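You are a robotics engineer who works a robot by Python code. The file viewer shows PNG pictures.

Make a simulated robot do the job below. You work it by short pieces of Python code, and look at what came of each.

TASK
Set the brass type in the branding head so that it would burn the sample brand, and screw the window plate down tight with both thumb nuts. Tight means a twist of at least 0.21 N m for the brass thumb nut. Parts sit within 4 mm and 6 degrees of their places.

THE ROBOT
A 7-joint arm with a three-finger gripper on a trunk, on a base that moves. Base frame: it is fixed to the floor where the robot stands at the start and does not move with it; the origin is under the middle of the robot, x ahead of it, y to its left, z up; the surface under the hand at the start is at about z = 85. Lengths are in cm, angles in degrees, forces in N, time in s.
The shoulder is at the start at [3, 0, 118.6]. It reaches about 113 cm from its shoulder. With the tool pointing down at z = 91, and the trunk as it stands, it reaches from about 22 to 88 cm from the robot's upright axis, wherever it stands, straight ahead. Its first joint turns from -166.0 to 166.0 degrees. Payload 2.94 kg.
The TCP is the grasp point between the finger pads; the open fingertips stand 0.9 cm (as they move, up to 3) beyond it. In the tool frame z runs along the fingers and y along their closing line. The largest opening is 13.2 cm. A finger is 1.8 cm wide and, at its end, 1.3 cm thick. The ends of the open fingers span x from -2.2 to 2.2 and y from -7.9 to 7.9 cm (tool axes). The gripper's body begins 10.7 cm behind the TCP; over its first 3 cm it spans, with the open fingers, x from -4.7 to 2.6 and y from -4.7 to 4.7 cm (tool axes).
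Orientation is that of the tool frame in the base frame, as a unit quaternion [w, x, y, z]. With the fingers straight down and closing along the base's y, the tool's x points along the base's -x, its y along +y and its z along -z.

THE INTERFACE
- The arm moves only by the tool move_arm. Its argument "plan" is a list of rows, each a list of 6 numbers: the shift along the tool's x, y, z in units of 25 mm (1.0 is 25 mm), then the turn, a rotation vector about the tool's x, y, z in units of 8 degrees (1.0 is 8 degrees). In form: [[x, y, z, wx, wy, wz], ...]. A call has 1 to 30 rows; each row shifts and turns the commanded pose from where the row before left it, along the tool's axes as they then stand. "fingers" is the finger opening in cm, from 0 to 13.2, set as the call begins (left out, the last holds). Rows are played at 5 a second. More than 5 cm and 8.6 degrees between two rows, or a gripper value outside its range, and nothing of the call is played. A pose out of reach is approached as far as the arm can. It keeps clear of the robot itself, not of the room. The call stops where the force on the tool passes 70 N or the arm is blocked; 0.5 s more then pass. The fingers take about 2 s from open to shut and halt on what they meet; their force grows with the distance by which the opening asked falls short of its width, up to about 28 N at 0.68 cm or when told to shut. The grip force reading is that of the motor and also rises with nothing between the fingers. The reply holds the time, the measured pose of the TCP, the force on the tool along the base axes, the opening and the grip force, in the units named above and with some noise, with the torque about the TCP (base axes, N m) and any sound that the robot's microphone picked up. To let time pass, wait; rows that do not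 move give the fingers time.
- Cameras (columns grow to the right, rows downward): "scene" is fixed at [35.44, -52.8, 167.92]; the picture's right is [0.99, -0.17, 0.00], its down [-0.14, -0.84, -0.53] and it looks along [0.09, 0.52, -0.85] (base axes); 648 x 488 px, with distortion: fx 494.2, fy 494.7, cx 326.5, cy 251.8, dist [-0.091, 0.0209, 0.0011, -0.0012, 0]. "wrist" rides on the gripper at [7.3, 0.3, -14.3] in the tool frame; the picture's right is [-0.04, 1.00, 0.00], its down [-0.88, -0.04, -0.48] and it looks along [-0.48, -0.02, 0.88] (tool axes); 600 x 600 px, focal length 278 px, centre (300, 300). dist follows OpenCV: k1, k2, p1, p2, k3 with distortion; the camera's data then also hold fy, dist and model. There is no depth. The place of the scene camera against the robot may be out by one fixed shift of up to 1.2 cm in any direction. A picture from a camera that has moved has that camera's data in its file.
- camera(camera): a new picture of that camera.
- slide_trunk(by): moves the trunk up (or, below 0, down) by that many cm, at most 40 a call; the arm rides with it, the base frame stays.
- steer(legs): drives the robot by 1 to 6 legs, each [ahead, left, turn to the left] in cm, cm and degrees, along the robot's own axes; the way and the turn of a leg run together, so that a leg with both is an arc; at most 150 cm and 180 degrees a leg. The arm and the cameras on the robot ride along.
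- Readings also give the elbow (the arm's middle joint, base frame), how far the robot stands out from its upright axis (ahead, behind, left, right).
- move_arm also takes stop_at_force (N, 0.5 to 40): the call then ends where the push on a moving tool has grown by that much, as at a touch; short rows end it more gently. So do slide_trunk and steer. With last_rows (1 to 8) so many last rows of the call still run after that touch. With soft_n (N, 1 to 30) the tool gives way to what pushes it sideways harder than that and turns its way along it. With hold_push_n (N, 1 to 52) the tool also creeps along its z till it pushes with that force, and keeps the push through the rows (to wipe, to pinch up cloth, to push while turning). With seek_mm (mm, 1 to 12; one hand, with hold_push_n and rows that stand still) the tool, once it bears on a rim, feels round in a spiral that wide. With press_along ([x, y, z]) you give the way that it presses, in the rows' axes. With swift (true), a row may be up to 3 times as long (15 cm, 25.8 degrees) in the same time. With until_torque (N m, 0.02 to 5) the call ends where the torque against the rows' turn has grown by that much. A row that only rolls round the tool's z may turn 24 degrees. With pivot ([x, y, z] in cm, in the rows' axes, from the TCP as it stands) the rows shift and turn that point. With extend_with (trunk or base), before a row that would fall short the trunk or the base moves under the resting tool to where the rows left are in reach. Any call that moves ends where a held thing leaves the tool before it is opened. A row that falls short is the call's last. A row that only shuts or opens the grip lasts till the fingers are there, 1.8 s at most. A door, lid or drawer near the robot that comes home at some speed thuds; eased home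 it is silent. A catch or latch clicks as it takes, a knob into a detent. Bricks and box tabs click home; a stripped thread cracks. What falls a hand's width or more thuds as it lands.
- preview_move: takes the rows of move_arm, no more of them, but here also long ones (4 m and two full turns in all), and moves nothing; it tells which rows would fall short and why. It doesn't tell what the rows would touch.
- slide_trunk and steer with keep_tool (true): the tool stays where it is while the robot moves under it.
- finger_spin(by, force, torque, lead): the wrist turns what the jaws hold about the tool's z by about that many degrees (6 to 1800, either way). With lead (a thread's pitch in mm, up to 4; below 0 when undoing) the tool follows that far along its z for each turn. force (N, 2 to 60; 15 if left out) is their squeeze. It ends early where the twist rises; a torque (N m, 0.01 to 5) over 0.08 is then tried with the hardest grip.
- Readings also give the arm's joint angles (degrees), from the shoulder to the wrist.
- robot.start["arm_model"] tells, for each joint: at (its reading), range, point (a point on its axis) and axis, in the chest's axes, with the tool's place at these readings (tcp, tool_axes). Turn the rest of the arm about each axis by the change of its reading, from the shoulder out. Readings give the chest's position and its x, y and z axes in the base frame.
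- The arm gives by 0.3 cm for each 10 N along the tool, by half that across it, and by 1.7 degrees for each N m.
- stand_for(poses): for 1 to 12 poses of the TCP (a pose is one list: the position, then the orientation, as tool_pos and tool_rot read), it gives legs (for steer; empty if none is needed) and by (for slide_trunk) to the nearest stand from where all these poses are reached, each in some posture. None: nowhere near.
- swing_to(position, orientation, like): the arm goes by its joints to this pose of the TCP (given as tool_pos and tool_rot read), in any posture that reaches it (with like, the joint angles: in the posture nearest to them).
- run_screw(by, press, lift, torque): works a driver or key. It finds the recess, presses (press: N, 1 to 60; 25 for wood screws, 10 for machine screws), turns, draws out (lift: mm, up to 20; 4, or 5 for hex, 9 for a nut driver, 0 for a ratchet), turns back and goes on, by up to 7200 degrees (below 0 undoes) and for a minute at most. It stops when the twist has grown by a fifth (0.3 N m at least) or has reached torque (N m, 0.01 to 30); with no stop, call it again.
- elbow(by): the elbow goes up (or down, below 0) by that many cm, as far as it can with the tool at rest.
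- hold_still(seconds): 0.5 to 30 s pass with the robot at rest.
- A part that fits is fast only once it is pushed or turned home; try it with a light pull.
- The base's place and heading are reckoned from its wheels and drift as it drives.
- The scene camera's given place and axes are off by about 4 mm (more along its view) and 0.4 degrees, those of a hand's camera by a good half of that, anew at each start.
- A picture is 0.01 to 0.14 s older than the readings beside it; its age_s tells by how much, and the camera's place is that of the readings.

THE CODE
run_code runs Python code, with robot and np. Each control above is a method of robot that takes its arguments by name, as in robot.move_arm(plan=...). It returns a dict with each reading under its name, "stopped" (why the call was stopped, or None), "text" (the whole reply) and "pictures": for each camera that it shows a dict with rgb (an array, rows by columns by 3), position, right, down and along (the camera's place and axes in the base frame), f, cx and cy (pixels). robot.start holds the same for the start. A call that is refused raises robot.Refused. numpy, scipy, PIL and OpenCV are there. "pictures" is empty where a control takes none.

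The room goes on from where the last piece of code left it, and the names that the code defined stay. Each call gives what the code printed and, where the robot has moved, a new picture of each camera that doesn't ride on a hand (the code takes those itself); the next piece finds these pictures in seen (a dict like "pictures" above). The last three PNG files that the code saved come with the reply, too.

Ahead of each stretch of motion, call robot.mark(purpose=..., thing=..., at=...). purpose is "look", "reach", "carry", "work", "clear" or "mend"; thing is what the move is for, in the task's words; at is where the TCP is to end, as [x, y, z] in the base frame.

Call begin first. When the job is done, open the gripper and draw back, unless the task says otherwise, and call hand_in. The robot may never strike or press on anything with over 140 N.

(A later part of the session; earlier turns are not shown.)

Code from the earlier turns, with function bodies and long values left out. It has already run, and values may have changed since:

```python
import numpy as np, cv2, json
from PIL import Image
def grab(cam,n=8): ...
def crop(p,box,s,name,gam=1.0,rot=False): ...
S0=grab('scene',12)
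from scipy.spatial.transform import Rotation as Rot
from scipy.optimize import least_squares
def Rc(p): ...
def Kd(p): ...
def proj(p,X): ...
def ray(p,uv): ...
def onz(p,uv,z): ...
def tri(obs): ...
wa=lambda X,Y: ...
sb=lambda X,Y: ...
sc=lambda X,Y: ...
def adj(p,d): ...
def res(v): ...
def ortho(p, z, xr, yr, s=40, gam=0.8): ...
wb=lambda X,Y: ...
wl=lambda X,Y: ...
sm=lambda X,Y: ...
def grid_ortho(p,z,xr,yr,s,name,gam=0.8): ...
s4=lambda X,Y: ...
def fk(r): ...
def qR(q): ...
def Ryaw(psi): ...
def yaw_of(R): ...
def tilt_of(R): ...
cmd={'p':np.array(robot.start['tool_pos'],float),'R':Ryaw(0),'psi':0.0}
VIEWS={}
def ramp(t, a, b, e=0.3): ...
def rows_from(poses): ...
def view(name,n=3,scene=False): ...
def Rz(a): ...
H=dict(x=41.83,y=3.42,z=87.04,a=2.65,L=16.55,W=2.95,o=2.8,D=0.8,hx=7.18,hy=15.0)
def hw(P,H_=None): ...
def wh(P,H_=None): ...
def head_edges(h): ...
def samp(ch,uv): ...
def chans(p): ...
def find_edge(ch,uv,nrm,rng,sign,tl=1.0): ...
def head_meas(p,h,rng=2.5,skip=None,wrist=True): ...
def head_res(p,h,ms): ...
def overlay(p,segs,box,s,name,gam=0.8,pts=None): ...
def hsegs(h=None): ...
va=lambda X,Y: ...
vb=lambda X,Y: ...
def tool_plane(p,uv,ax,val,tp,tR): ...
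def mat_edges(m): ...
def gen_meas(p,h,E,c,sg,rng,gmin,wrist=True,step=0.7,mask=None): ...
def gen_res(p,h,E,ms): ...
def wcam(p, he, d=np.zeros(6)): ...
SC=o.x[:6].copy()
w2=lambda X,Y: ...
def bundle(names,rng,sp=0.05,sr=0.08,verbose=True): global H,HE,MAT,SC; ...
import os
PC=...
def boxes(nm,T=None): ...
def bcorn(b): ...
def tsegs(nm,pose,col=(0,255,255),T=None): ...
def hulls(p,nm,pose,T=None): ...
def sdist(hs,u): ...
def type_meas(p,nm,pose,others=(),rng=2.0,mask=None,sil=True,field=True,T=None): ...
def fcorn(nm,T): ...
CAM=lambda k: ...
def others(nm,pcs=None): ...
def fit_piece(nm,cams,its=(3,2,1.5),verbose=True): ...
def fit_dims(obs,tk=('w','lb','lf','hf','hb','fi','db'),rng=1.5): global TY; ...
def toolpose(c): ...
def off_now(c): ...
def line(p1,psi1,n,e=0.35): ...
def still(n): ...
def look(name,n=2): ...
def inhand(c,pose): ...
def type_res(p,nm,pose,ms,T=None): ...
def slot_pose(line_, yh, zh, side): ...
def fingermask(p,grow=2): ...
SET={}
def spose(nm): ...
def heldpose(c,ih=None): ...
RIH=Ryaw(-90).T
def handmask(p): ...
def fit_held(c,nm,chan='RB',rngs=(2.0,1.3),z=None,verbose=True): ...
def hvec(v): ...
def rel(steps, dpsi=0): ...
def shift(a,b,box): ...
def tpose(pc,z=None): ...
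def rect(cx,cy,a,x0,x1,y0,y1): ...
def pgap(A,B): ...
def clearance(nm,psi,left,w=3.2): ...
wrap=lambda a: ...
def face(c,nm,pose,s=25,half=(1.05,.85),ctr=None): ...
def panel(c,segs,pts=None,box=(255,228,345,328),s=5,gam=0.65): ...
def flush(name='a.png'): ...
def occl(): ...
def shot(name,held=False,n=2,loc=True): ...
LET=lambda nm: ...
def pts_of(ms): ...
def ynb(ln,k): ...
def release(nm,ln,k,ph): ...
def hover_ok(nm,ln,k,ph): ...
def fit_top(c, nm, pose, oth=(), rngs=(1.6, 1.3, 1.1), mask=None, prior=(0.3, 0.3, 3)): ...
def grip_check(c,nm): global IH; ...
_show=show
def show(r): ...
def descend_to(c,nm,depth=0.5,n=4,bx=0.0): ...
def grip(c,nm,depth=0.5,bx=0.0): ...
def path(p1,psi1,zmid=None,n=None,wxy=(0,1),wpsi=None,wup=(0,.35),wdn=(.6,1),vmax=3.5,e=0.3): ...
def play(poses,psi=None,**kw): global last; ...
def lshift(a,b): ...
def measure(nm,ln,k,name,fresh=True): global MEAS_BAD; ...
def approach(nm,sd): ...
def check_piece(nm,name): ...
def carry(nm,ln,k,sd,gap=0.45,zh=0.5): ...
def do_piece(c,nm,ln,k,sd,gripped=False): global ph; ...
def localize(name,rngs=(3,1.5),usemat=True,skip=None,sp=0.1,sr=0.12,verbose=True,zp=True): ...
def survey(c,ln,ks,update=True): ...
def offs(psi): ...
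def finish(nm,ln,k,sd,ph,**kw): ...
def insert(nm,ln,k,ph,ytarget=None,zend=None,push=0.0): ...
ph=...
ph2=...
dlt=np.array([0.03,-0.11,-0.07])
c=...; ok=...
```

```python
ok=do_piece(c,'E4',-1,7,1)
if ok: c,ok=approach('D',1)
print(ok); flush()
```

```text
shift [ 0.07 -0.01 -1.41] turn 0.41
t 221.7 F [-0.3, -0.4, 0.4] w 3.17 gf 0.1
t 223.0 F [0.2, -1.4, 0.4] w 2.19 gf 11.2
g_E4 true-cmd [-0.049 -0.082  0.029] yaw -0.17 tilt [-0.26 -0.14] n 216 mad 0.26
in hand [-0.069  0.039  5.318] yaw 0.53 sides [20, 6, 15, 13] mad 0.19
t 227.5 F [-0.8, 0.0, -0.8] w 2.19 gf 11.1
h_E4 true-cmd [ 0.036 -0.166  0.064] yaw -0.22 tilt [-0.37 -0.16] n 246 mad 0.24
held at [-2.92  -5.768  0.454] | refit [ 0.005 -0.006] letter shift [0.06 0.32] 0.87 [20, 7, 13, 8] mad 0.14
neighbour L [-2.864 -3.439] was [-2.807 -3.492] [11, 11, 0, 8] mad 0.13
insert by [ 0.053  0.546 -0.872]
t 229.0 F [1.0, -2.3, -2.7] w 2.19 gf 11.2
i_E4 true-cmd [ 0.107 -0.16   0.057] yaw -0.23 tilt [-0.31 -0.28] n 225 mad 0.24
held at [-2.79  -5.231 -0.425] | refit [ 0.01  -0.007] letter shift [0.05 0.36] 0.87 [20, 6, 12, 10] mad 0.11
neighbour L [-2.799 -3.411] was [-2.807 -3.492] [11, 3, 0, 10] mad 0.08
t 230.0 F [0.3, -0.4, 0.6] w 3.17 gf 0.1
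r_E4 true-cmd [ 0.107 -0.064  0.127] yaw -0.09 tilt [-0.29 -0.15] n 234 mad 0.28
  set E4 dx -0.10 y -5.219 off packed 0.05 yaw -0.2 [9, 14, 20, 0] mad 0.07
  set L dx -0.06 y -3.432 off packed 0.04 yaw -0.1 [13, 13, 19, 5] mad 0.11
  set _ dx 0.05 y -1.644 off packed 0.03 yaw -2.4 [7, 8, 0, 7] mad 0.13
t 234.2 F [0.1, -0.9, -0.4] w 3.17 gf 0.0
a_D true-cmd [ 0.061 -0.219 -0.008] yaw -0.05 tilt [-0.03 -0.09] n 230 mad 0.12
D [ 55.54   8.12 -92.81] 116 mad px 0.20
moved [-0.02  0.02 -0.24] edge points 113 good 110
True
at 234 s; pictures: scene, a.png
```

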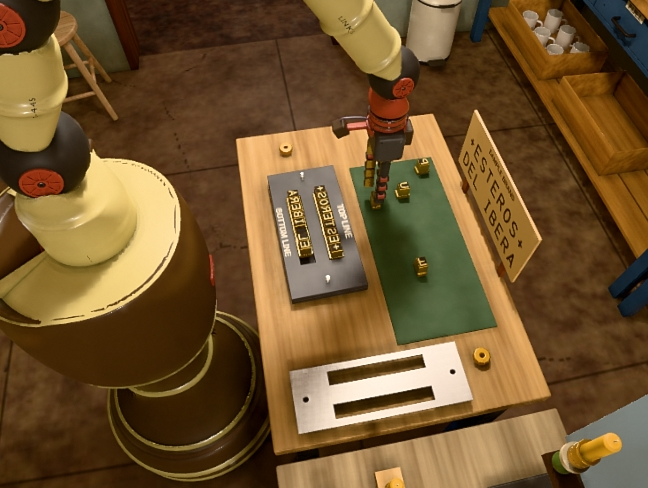

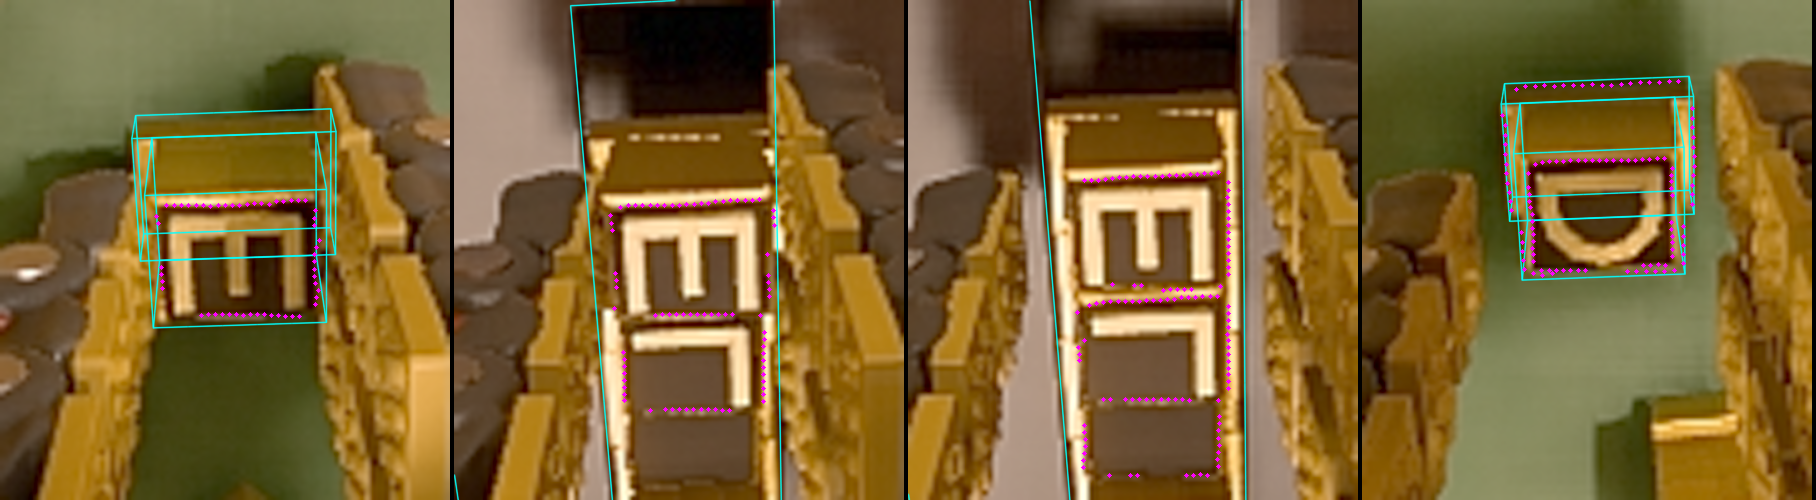

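```python
ok=grip(c,'D',0.54,bx=-0.07)
if ok:
    c,ph,yw=carry('D',-1,8,1,gap=0.4,zh=0.55); ok=hover_ok('D',-1,8,ph) and not MEAS_BAD
if ok: ok=finish('D',-1,8,1,ph,push=0.03)
print(ok); flush()
crop(VIEWS[list(VIEWS)[-1]],(0,0,600,450),2,'b.png',0.8)
```

```text
shift [-0.06  0.06 -1.36] turn -0.19
t 235.1 F [-0.5, -0.4, -0.1] w 3.17 gf 0.1
t 236.5 F [0.0, -0.4, -0.1] w 2.2 gf 11.2
g_D true-cmd [-0.035 -0.111  0.024] yaw 0.25 tilt [-0.16 -0.24] n 215 mad 0.11
in hand [-0.14   0.028  5.358] yaw -0.12 sides [20, 14, 20, 10] mad 0.13
t 241.7 F [-0.2, 0.0, -1.2] w 2.2 gf 11.1
h_D true-cmd [ 0.191 -0.219  0.095] yaw -0.20 tilt [-0.11 -0.13] n 167 mad 0.18
held at [-2.746 -7.506  0.534] | refit [-0.003 -0.013] letter shift [-0.27 -0.04] 0.90 [20, 9, 9, 10] mad 0.11
neighbour E4 [-2.872 -5.251] was [-2.888 -5.219] [11, 10, 0, 0] mad 0.10
insert by [-0.06   0.434 -0.992]
t 243.2 F [-1.4, -2.1, -0.7] w 2.2 gf 11.1
i_D true-cmd [ 0.17  -0.247  0.044] yaw -0.21 tilt [-0.12 -0.24] n 140 mad 0.22
held at [-2.829 -7.111 -0.509] | refit [ 0.003 -0.017] letter shift [-0.27 -0.  ] 0.90 [20, 9, 10, 9] mad 0.10
neighbour E4 [-2.853 -5.233] was [-2.888 -5.219] [13, 11, 0, 0] mad 0.21
t 244.2 F [0.4, 0.8, -0.7] w 3.16 gf 0.1
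r_D true-cmd [ 0.163 -0.066  0.093] yaw 0.33 tilt [-0.15 -0.29] n 190 mad 0.17
  set D dx -0.08 y -7.113 off packed -0.04 yaw 0.7 [10, 14, 20, 0] mad 0.09
  set E4 dx -0.08 y -5.213 off packed 0.06 yaw -0.2 [12, 13, 19, 1] mad 0.32
  set L dx -0.08 y -3.434 off packed 0.04 yaw 1.3 [3, 11, 18, 4] mad 0.18
True
at 244 s; pictures: scene, a.png, b.png
```

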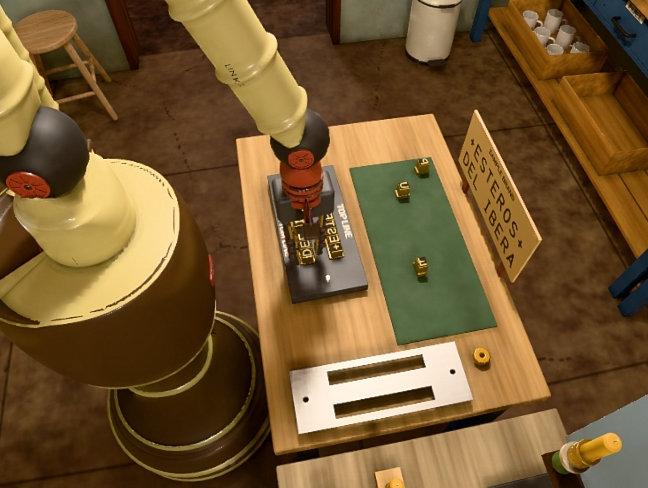

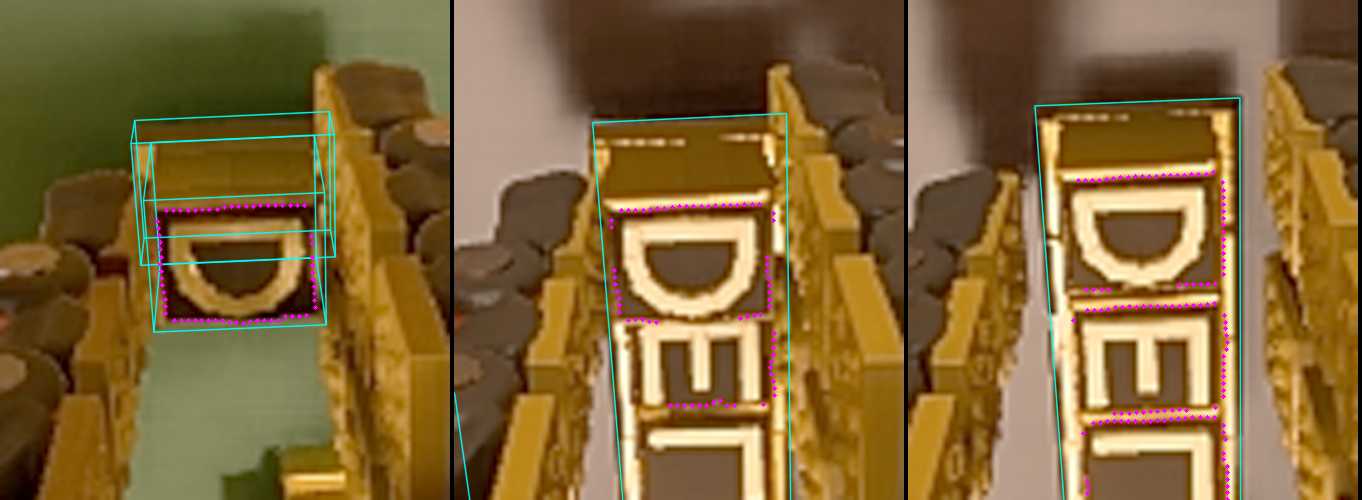

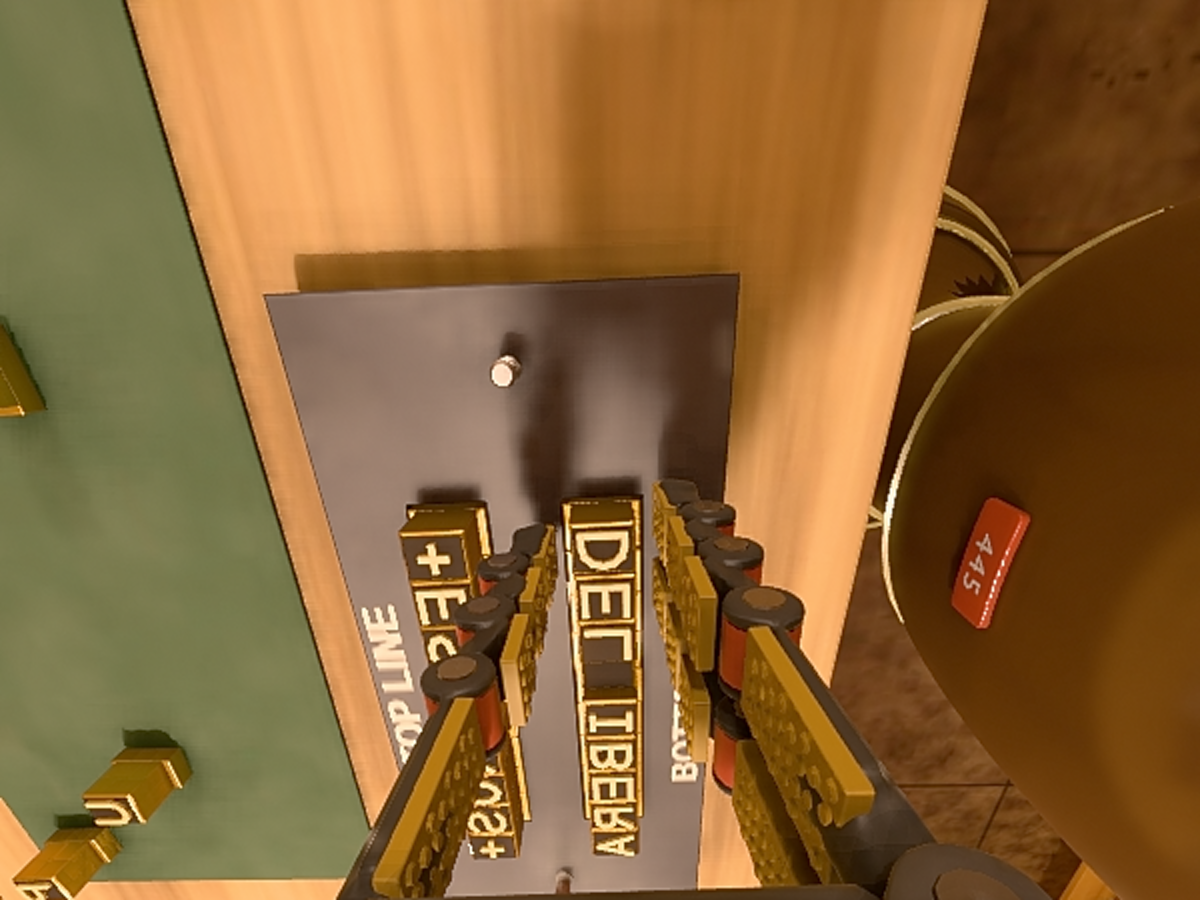

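```python
crop(VIEWS['a_R2'],(0,0,600,300),2.5,'a.png',1.0)
crop(VIEWS['a_A'],(0,0,300,450),2.5,'b.png',1.0)
crop(VIEWS['a_B'],(200,280,450,450),5,'c.png',1.0)
```

```text
at 244 s; pictures: a.png, b.png, c.png
```

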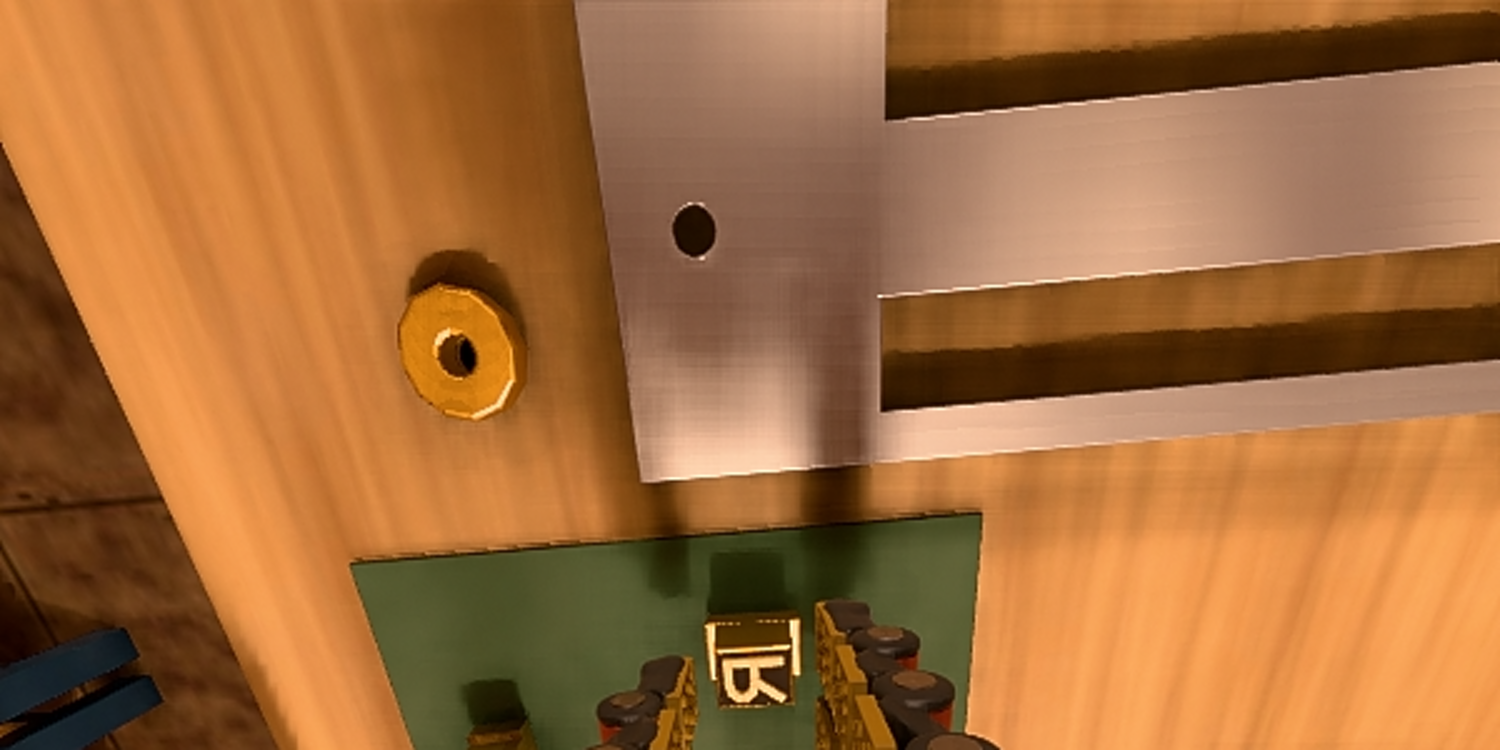

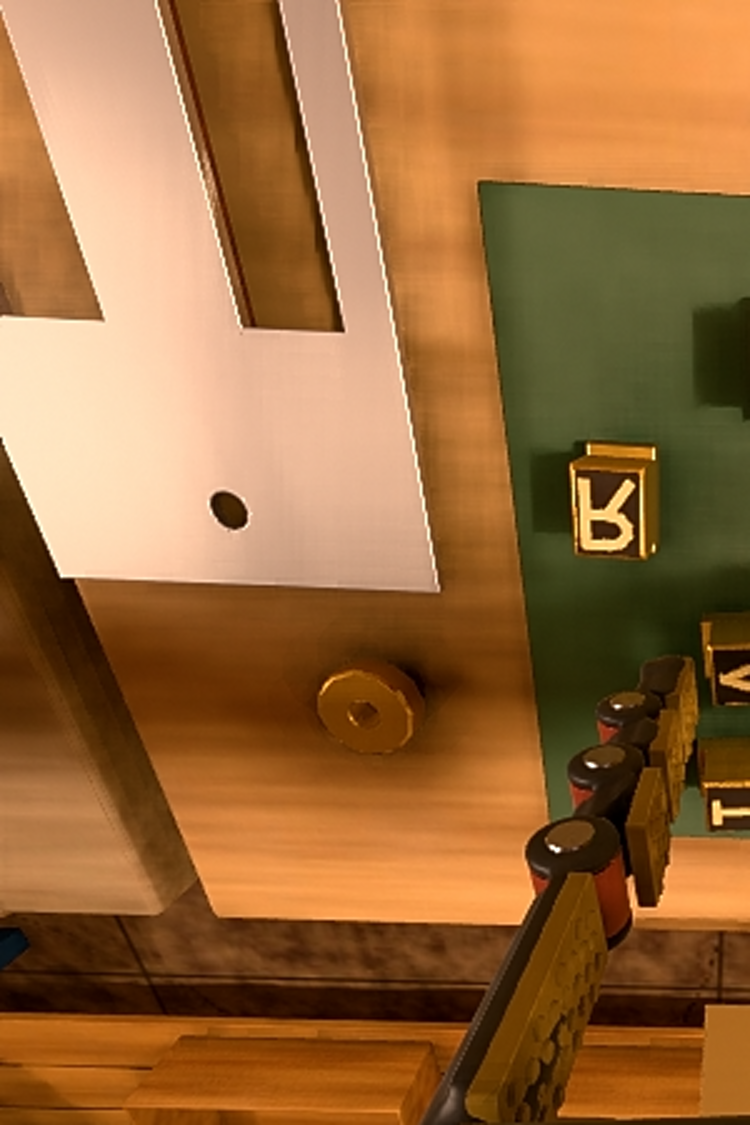

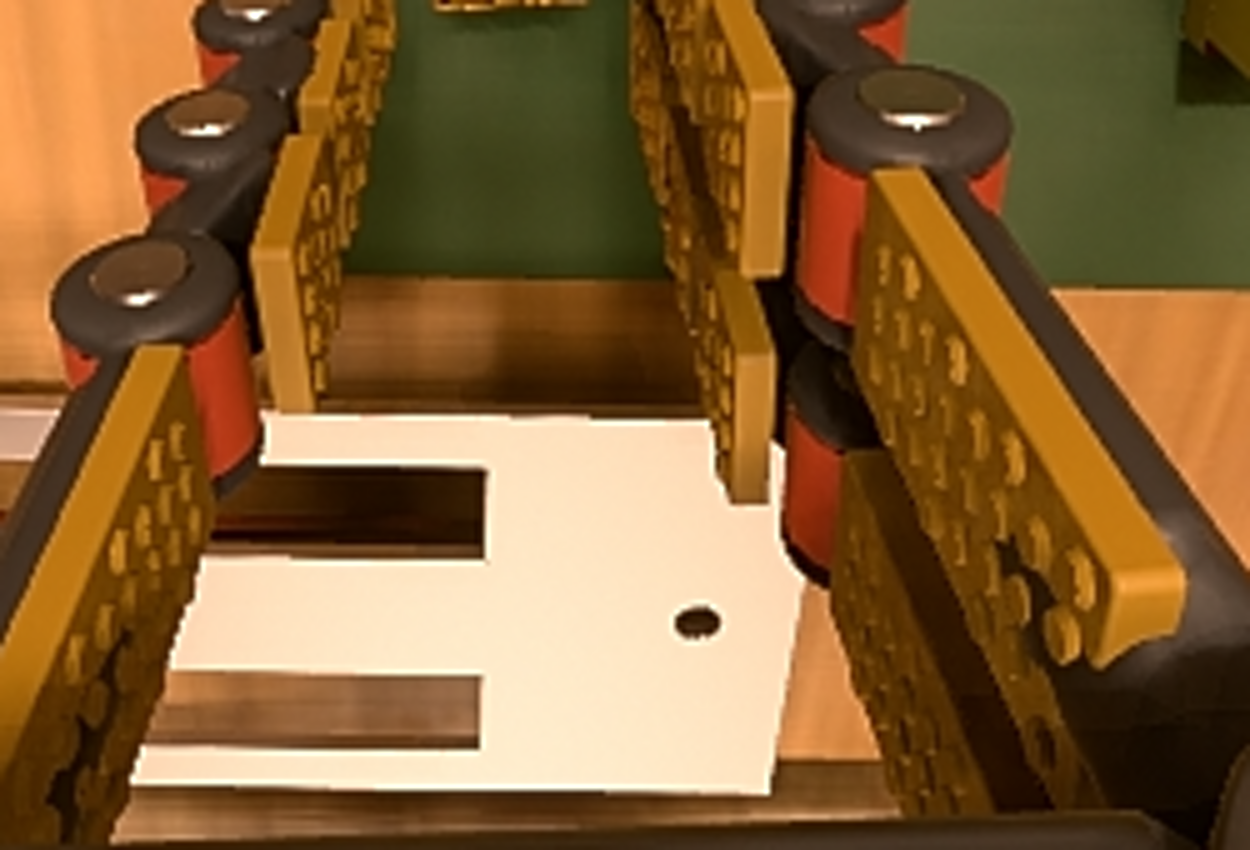

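```python
PL=dict(x=47.95,y=-30.2,z=87.05,a=-89.0,hx=5.2,hy=14.65,wl=8.35,ww=1.22,o=2.8)   # local y along the length, as on the head
def plate_edges(m):
    E={}
    for nm,s in(('T',1),('B',-1)):
        c=s*m['o']; a,b=m['ww'],m['wl']
        E[nm+'+x']=([c+a,-b,0],[c+a,b,0],[-1,0,0]); E[nm+'-x']=([c-a,-b,0],[c-a,b,0],[1,0,0])
        E[nm+'+y']=([c-a,b,0],[c+a,b,0],[0,-1,0]); E[nm+'-y']=([c-a,-b,0],[c+a,-b,0],[0,1,0])
    a,b=m['hx'],m['hy']
    E['O+x']=([a,-b,0],[a,b,0],[1,0,0]); E['O-x']=([-a,-b,0],[-a,b,0],[-1,0,0]); E['O+y']=([-a,b,0],[a,b,0],[0,1,0]); E['O-y']=([-a,-b,0],[a,-b,0],[0,-1,0])
    return E
def psegs(m,col=(0,255,255)): return [(hw(A,m)[0],hw(B,m)[0],col) for k,(A,B,n) in plate_edges(m).items()]
pv=['a_R2','g_R2','a_A','g_A','a_I','a_B','g_B','start','in1','a_+2']
pk=list(PL)
def fit_plate(views,rng,keys=pk,useS=True,free=True):
    cs=[CAM(k) for k in views]+([adj(S0,SC)] if useS else [])
    ms=[gen_meas(c,PL,plate_edges(PL),'B',-1,rng,15,wrist='w' in c,step=0.5,mask=fingermask(c,4) if 'w' in c else None) for c in cs]
    def un(x): m=dict(PL); m.update(zip(keys,x)); return m,x[len(keys):].reshape(-1,6)
    def f(x):
        m,d=un(x); r=[]
        for c,dd,e in zip(cs,d,ms): r+=[q/0.3*min(1,np.sqrt(6/len(q))) for q in gen_res(adj(c,dd),m,plate_edges(m),e)]
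        return np.concatenate(r+[(d/[.06,.06,.06,.08,.08,.08]).ravel()])
    s=least_squares(f,np.r_[[PL[k] for k in keys],np.zeros(6*len(cs))],loss='soft_l1',x_scale='jac'); m,d=un(s.x); PL.update({k:float(v) for k,v in m.items()})
    print({k:round(v,3) for k,v in PL.items()},'mad',round(np.median(abs(s.fun)),2),[sum(len(q[1]) for q in e) for e in ms])
for rng in(5,3,1.5): fit_plate(pv,rng)
overlay(CAM('a_R2'),psegs(PL),(140,0,600,210),3,'a.png',1.0)
print('nut r',tri([(CAM('a_R2'),np.array([455,352])/2.5),(CAM('a_A'),np.array([364,712])/2.5),(adj(S0,SC),sc(1213,150))]))
print('hole',wh(onz(CAM('a_R2'),np.array([694,230])/2.5,PL['z']),PL),wh(onz(CAM('a_R2'),np.array([[672,230],[716,230],[694,203],[694,258]])/2.5,PL['z']),PL))
X,e=tri([(CAM('r_D'),np.array([503,372])/2),(CAM('start'),wa(231,572)),(adj(S0,SC),sb(583,1135))]); print('stud r',X,wh(X),e)
X,e=tri([(CAM('q1a'),np.array([507,373])/2),(CAM('start'),wa(1370,441)),(adj(S0,SC),sb(375,308))]); print('stud l',X,wh(X),e)
X,e=tri([(CAM('start'),np.array([490.5,61])),(adj(S0,SC),sb(246,97))]); print('nut l',X,e)
```

```text
{'x': 47.938, 'y': -30.125, 'z': 86.987, 'a': -88.94, 'hx': 5.236, 'hy': 14.58, 'wl': 8.338, 'ww': 1.204, 'o': 2.804} mad 0.23 [146, 132, 89, 71, 39, 169, 130, 207, 226, 73, 304]
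{'x': 47.934, 'y': -30.129, 'z': 86.982, 'a': -88.921, 'hx': 5.235, 'hy': 14.581, 'wl': 8.341, 'ww': 1.204, 'o': 2.804} mad 0.22 [150, 132, 90, 72, 39, 179, 126, 210, 227, 77, 304]
{'x': 47.935, 'y': -30.128, 'z': 86.992, 'a': -88.904, 'hx': 5.231, 'hy': 14.579, 'wl': 8.342, 'ww': 1.204, 'o': 2.803} mad 0.21 [150, 131, 90, 72, 35, 178, 130, 210, 227, 77, 304]
nut r (array([ 66.64664409, -27.79588415,  86.61232534]), [array([0.93, 1.21]), array([-0.3 ,  0.98]), array([-0.12,  0.36])])
hole [[ 0.01388481 12.61539636  0.        ]] [[ 0.05143166 13.11086104  0.        ]
 [-0.02367433 12.1197696   0.        ]
 [ 0.49729649 12.55947853  0.        ]
 [-0.5030633  12.67519346  0.        ]]
stud r [42.52323775 -9.26019011 88.82583607] [[-1.11524851e-02 -1.25954408e+01  1.51599830e+00]] [array([-0.03,  0.67]), array([-0.16,  0.31]), array([-0.16,  0.11])]
stud l [41.27268641 15.86648662 88.95736599] [[-0.02036331 12.56233487  1.64752822]] [array([-0.51,  0.12]), array([0.19, 0.09]), array([0.12, 0.07])]
nut l [38.92523669 26.40192811 86.41005985] [array([-0.12,  0.15]), array([-0.06, -0.03])]
at 244 s; pictures: a.png
```

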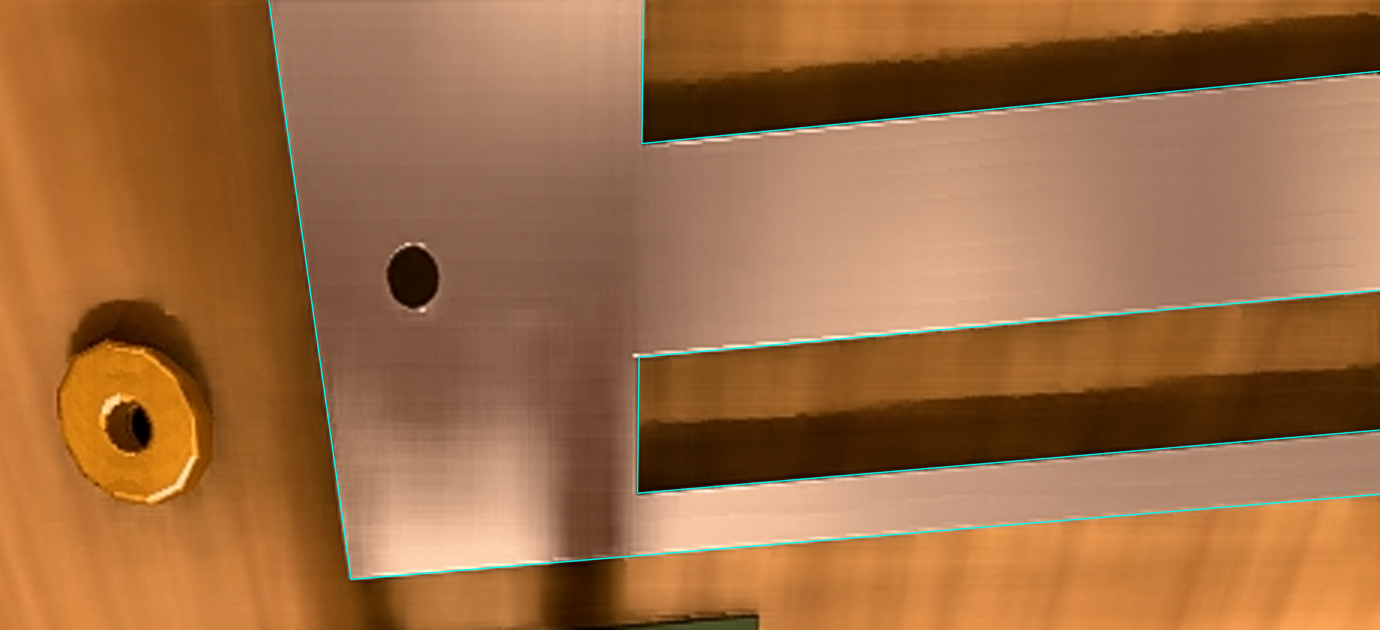

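```python
robot.mark(purpose='reach',thing='window plate',at=[PL['x'],PL['y'],88.4])
psi=PL['a']+90
play(path(np.array([PL['x'],PL['y'],90.3])-offs(0),psi,zmid=96.5,wxy=(.13,.85),wup=(0,.28),wdn=(.55,1)),psi=psi,fingers=12.0); _show(last)
v=view('a_PL',4,True); chans(v)
crop(v,(0,0,600,600),2,'a.png',0.9)
crop(v['scene'],(300,280,470,440),6,'b.png',0.8)
```

```text
t 248.9 F [0.4, -0.3, 0.4] w 11.98 gf 0.0
t 248.9 pos [48.02, -30.11, 90.19] err [ 0.18 -0.15 -0.04] yaw 1.38 tilt [-0.12  0.11] F [0.4, -0.3, 0.4] T [-0.01, -0.03, -0.01] w 11.98 gf 0.0 stop None
    ["joints allow a turn about the tool's z of: [200.0, -130.0]"]
at 249 s; pictures: scene, a.png, b.png
```

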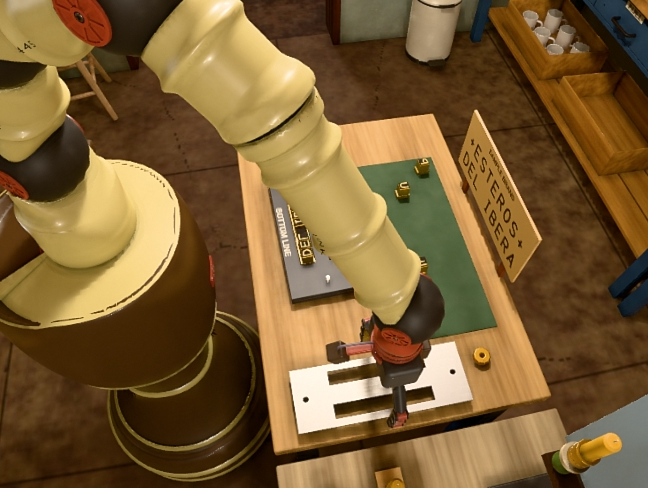

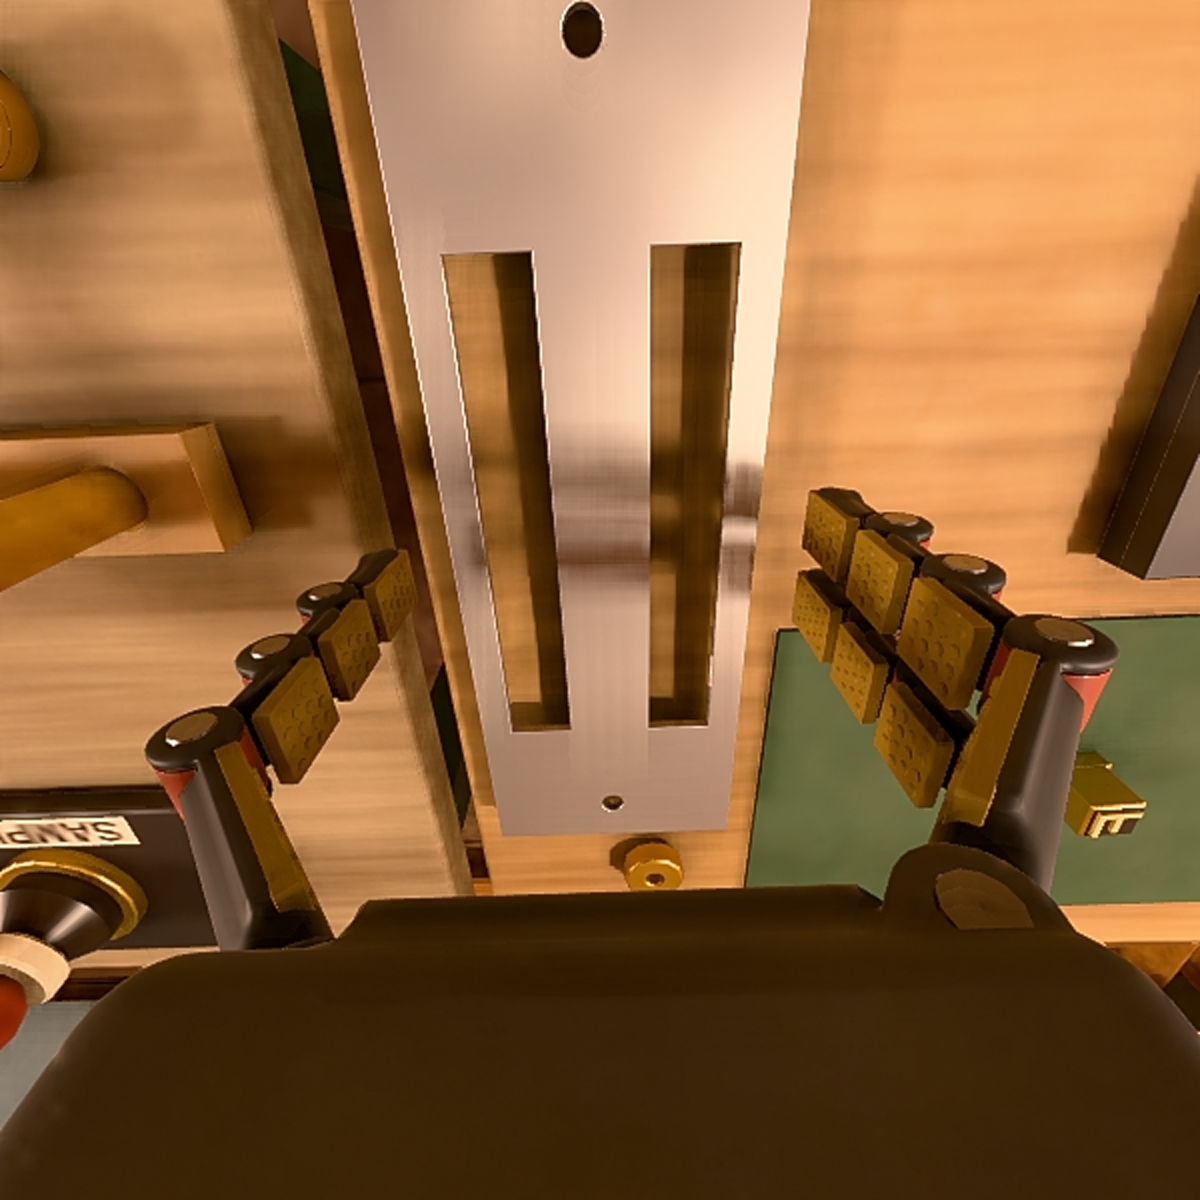

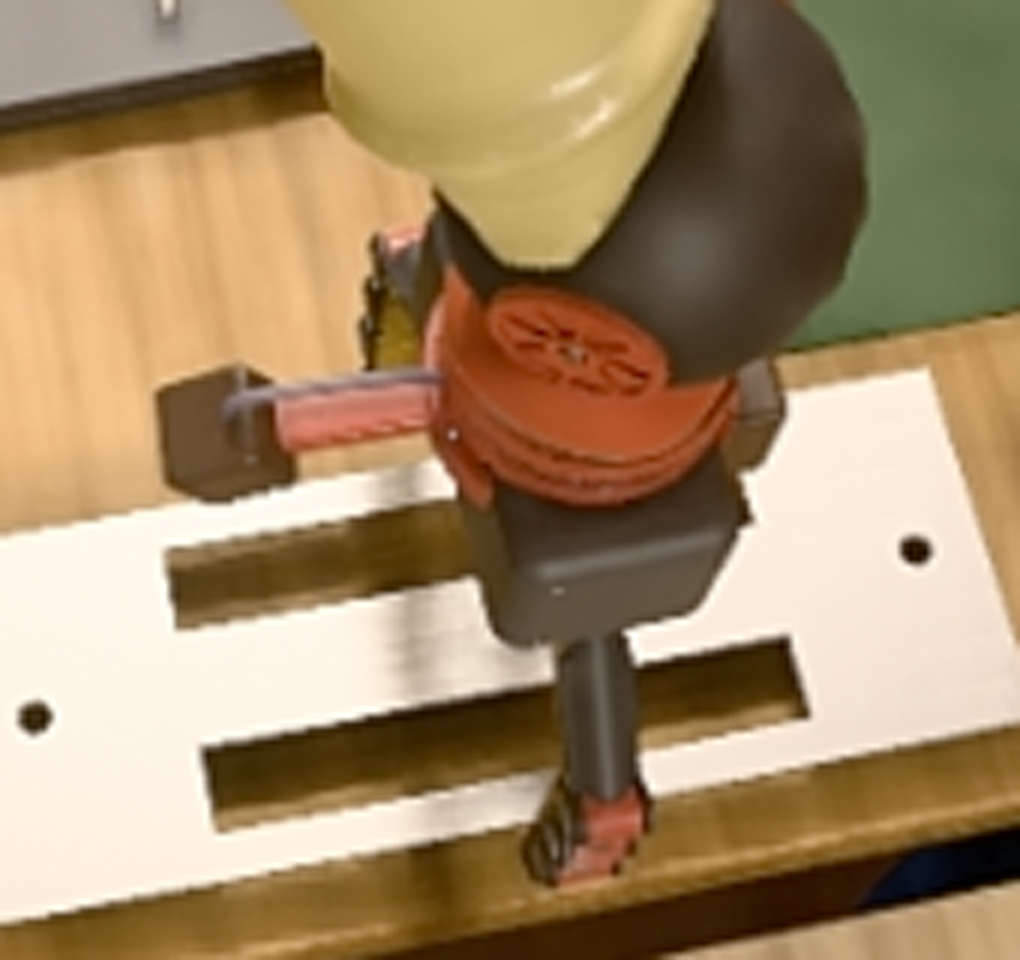

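```python
_fm=fingermask
def fingermask(p,grow=2):
    if p['w']>8:
        m=np.zeros((600,600),np.uint8); m[438:]=1; d=(11.98-p['w'])*8.5
        cv2.fillPoly(m,[np.array([[188+d,272],[208+d,272],[211+d,300],[172+d,365],[150+d,395],[172+d,470],[60,470],[68+d*.5,365],[145+d,290]]).round().astype(np.int32),
                        np.array([[400-d,241],[435-d,241],[565,310],[565,440],[440-d,440],[432-d,380],[392-d,312]]).round().astype(np.int32)],1)
        return cv2.dilate(m,np.ones((2*grow+1,2*grow+1),np.uint8)) if grow else m
    return _fm(p,grow)
c=localize('a_PL')
for rng in(3,1.5): fit_plate(pv+['a_PL'],rng)
tp,tR=toolpose(c)
crop(c,(130,230,230,350),8,'a.png',0.7); crop(c,(385,230,485,350),8,'b.png',0.7)
A=np.array(Image.open('a.png')); B=np.array(Image.open('b.png')); Image.fromarray(np.hstack([A,B])).save('a.png'); os.remove('b.png')
overlay(c,psegs(PL),(235,335,385,455),9,'c.png',0.8)
```

```text
a_PL true-cmd [ 0.337 -0.105  0.067] yaw 0.23 tilt [-0.06  0.05] n 46 mad 0.21
{'x': 47.931, 'y': -30.118, 'z': 86.994, 'a': -88.922, 'hx': 5.228, 'hy': 14.58, 'wl': 8.343, 'ww': 1.204, 'o': 2.802} mad 0.22 [149, 131, 90, 72, 39, 176, 122, 210, 227, 77, 265, 304]
{'x': 47.933, 'y': -30.116, 'z': 87.004, 'a': -88.913, 'hx': 5.226, 'hy': 14.578, 'wl': 8.343, 'ww': 1.204, 'o': 2.802} mad 0.22 [150, 131, 90, 70, 35, 177, 129, 210, 227, 77, 261, 304]
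at 249 s; pictures: a.png, c.png
```

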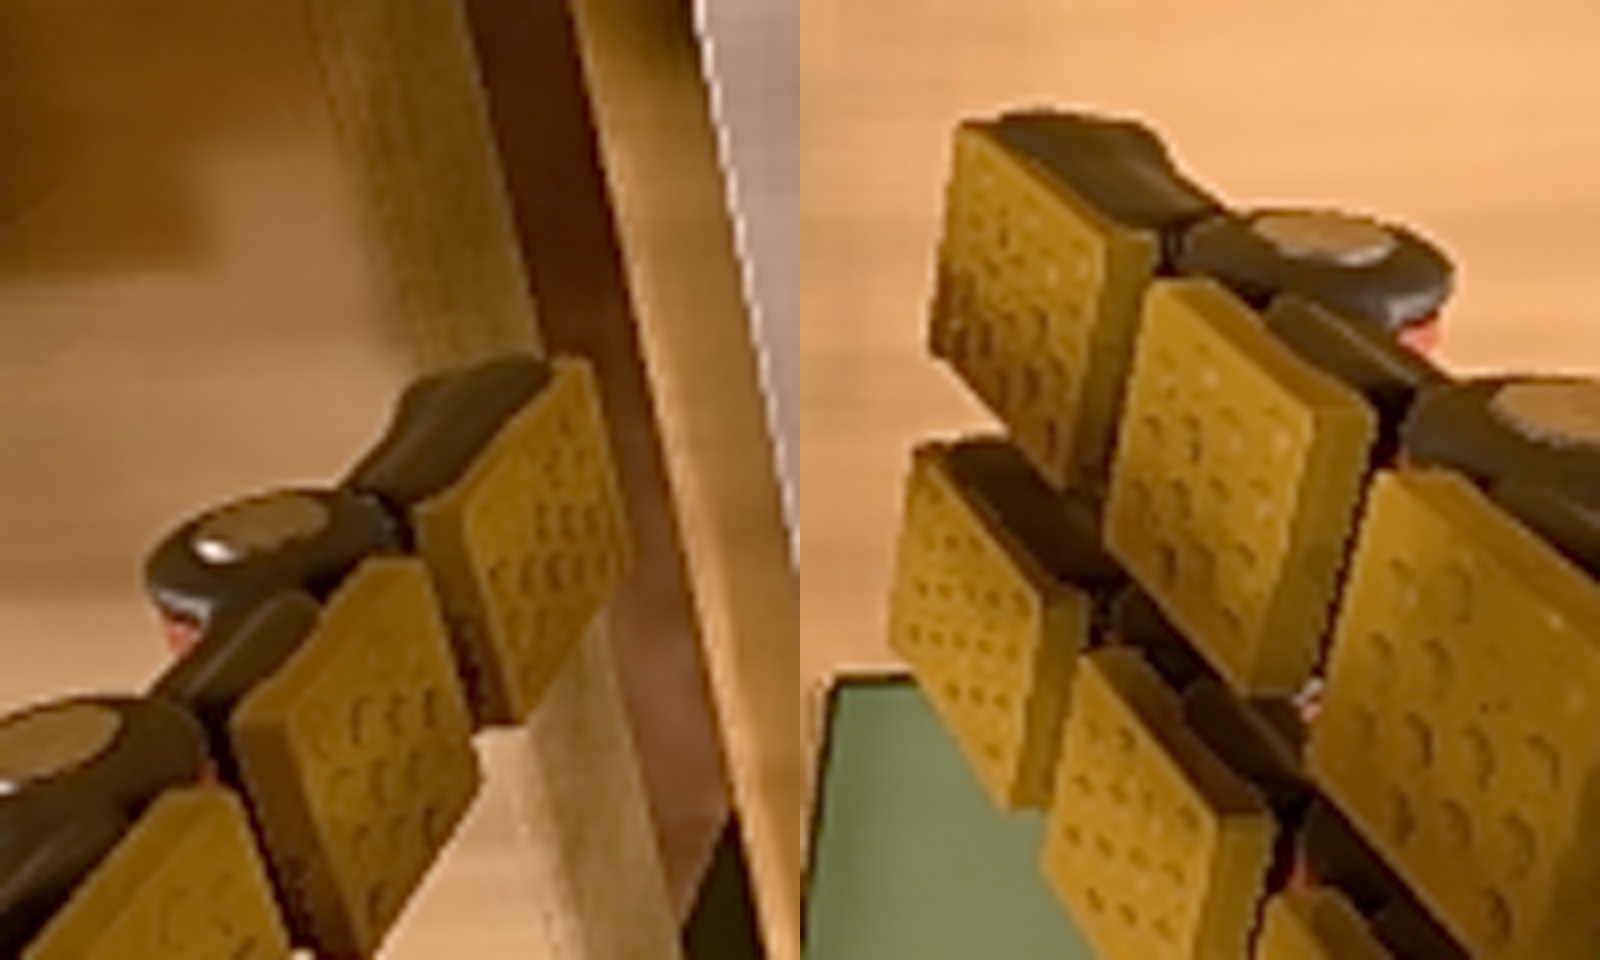

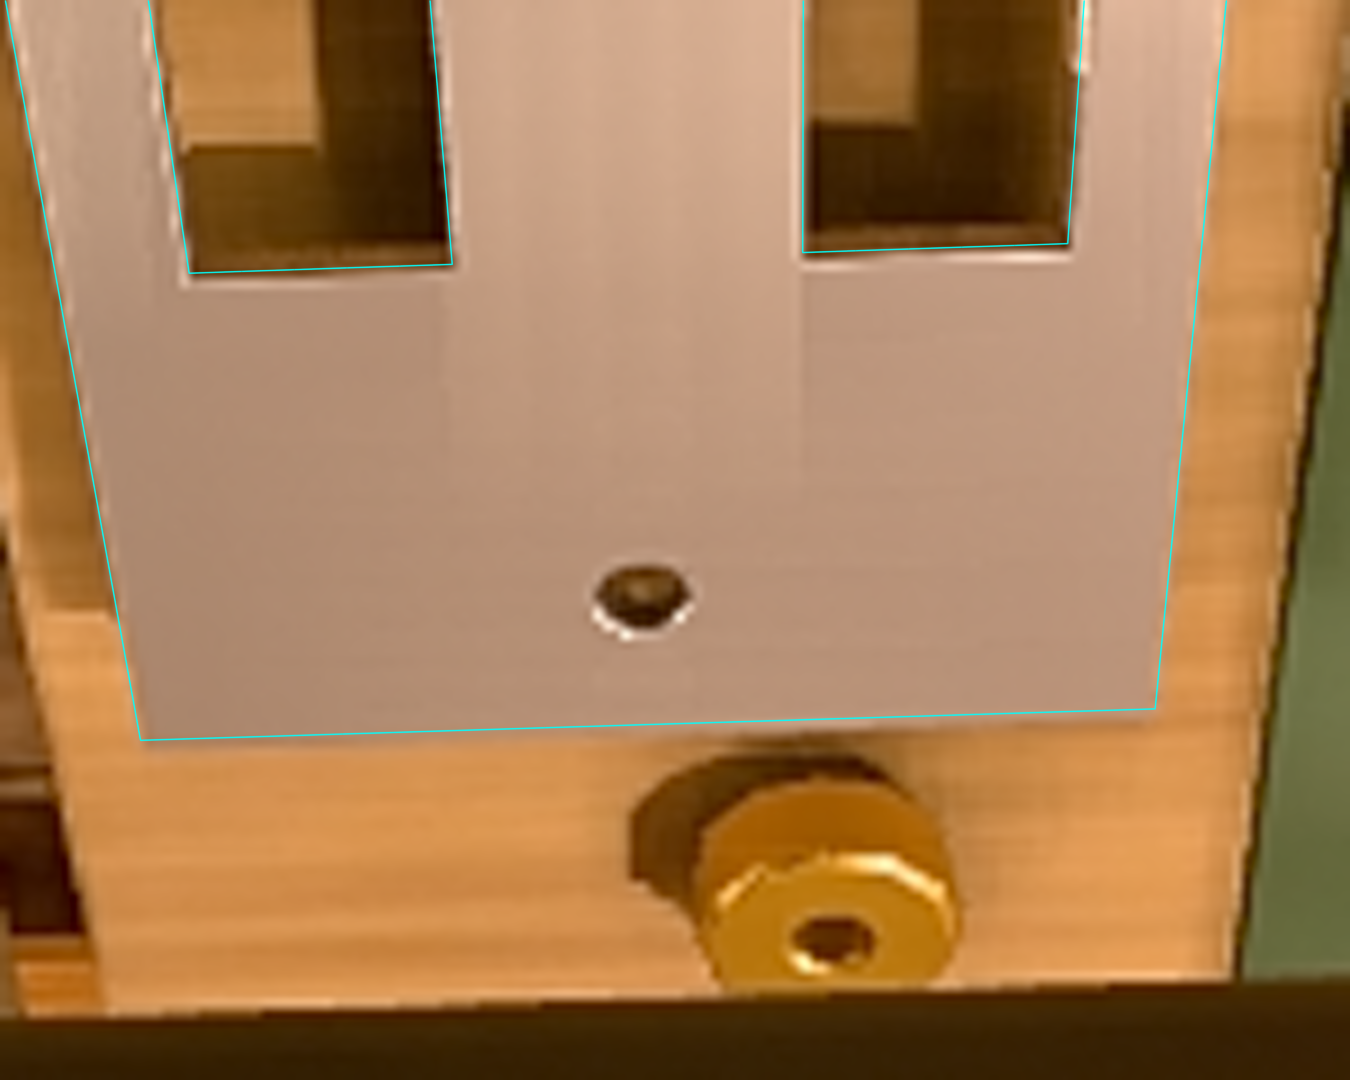

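```python
la=lambda X,Y:np.array([130+X/8,230+Y/8]); ra=lambda X,Y:np.array([385+X/8,230+Y/8])
for a in(0.8,0.9):
    print(a,'thumb',[np.round(tool_plane(c,la(*u),0,x,tp,tR),2) for u,x in(((585,362),a),((635,560),-a),((468,500),a),((522,722),-a))])
    print(a,'fA',[np.round(tool_plane(c,ra(*u),0,x,tp,tR),2) for u,x in(((158,125),1.3+a),((130,350),1.3-a),((305,235),1.3+a),((262,490),1.3-a))])
    print(a,'fB',[np.round(tool_plane(c,ra(*u),0,x,tp,tR),2) for u,x in(((118,452),-1.3+a),((90,640),-1.3-a),((243,600),-1.3+a),((210,808),-1.3-a))])
c0=CAM('start'); t0,r0=toolpose(c0); crop(c0,(130,230,230,350),8,'a.png',0.7); crop(c0,(385,230,485,350),8,'b.png',0.7)
A=np.array(Image.open('a.png')); B=np.array(Image.open('b.png')); Image.fromarray(np.hstack([A,B])).resize((1200,720)).save('a.png'); os.remove('b.png')
def fit_plate_in(c,pose,rngs=(3,1.5),dof=(0,1,5),prior=None,mask=None,keys=None):
    # pose=(t,R) of the plate's top face; small 6-dof correction in the plate's axes
    t,R=pose; x=np.zeros(6); E={k:v for k,v in plate_edges(PL).items() if keys is None or k in keys}; ch=chans(c)['B']
    prior=np.array(prior if prior is not None else [.3,.3,.1,.2,.2,1])
    mk=lambda x:(t+R@x[:3],R@Rot.from_rotvec(x[3:],degrees=True).as_matrix())
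    mask=fingermask(c,4) if mask is None else mask
    for rng in rngs:
        t1,R1=mk(x); Ps=[];Ms=[];Ns=[];Ws=[];K=[]
        for k,(A,B,n) in E.items():
            A,B,n=map(np.array,(A,B,n)); Ln=np.linalg.norm(B-A); ts=np.linspace(.35/Ln,1-.35/Ln,max(4,int(Ln/.4))); P=A+np.outer(ts,B-A)
            pw=lambda P:proj(c,P@R1.T+t1); uv=pw(P); d=pw(P+(B-A)/Ln*.01)-uv; d/=np.linalg.norm(d,axis=1,keepdims=True); nr=np.c_[-d[:,1],d[:,0]]; nr*=np.sign((nr*(pw(P+n*.01)-uv)).sum(1))[:,None]
            ok=(uv>4).all(1)&(uv<596).all(1); ok[ok]=mask[uv[ok,1].astype(int),uv[ok,0].astype(int)]==0
            if ok.sum()<2: continue
            m,g,o2=find_edge(ch,uv[ok],nr[ok],rng,-1); o2&=g>15
            if o2.sum()<2: continue
            Ps.append(P[ok][o2]); Ms.append(m[o2]); Ns.append(nr[ok][o2]); Ws.append(np.full(o2.sum(),min(1,np.sqrt(8/o2.sum())))); K+=[k]*o2.sum()
        P,M,N,Wt=map(np.concatenate,(Ps,Ms,Ns,Ws))
        rr=lambda x:((proj(c,P@mk(x)[1].T+mk(x)[0])-M)*N).sum(1)
        s=least_squares(lambda x:np.r_[rr(x)*Wt/0.25,x/prior],x,loss='soft_l1'); x=s.x
    K=np.array(K); r=rr(x); print('plate fit',np.round(x,3),{str(k):(int((K==k).sum()),round(float(np.median(r[K==k])),2)) for k in dict.fromkeys(K)})
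    return mk(x),M
pp,M=fit_plate_in(c,(np.array([PL['x'],PL['y'],PL['z']]),Rz(PL['a'])))
t,R=inhand(c,pp); print('plate in tool',np.round(t,3),np.round(Rot.from_matrix(R@RIH.T).as_rotvec(degrees=True),2))
```

```text
0.8 thumb [array([ 0.8 , -6.08,  1.57]), array([-0.8 , -5.93,  1.3 ]), array([ 0.8 , -6.16, -0.77]), array([-0.8 , -6.05, -1.08])]
0.8 fA [array([2.1 , 6.16, 1.68]), array([0.5 , 6.02, 1.22]), array([ 2.1 ,  6.32, -0.68]), array([ 0.5 ,  6.12, -1.14])]
0.8 fB [array([-0.5 ,  6.15,  1.51]), array([-2.1 ,  6.06,  1.32]), array([-0.5 ,  6.25, -0.86]), array([-2.1 ,  6.19, -1.07])]
0.9 thumb [array([ 0.9 , -5.98,  1.33]), array([-0.9 , -6.01,  1.49]), array([ 0.9 , -6.07, -0.98]), array([-0.9 , -6.13, -0.91])]
0.9 fA [array([2.2 , 6.05, 1.38]), array([0.4 , 6.1 , 1.45]), array([ 2.2 ,  6.21, -0.93]), array([ 0.4 ,  6.21, -0.95])]
0.9 fB [array([-0.4 ,  6.07,  1.31]), array([-2.2 ,  6.12,  1.48]), array([-0.4 ,  6.18, -1.04]), array([-2.2 ,  6.25, -0.94])]
plate fit [-0.022  0.02   0.042  0.159 -0.06  -0.044] {'T+x': (41, 0.01), 'T-x': (41, -0.01), 'T+y': (6, 0.05), 'T-y': (6, 0.18), 'B+x': (39, -0.09), 'B-x': (41, 0.18), 'B+y': (6, -0.17), 'B-y': (6, -0.14), 'O+x': (67, 0.08), 'O-x': (60, 0.13), 'O+y': (17, -0.18)}
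plate in tool [ 0.227 -0.029  3.251] [ 3.4000e-01  1.7000e-01 -1.7972e+02]
at 249 s; pictures: a.png
```

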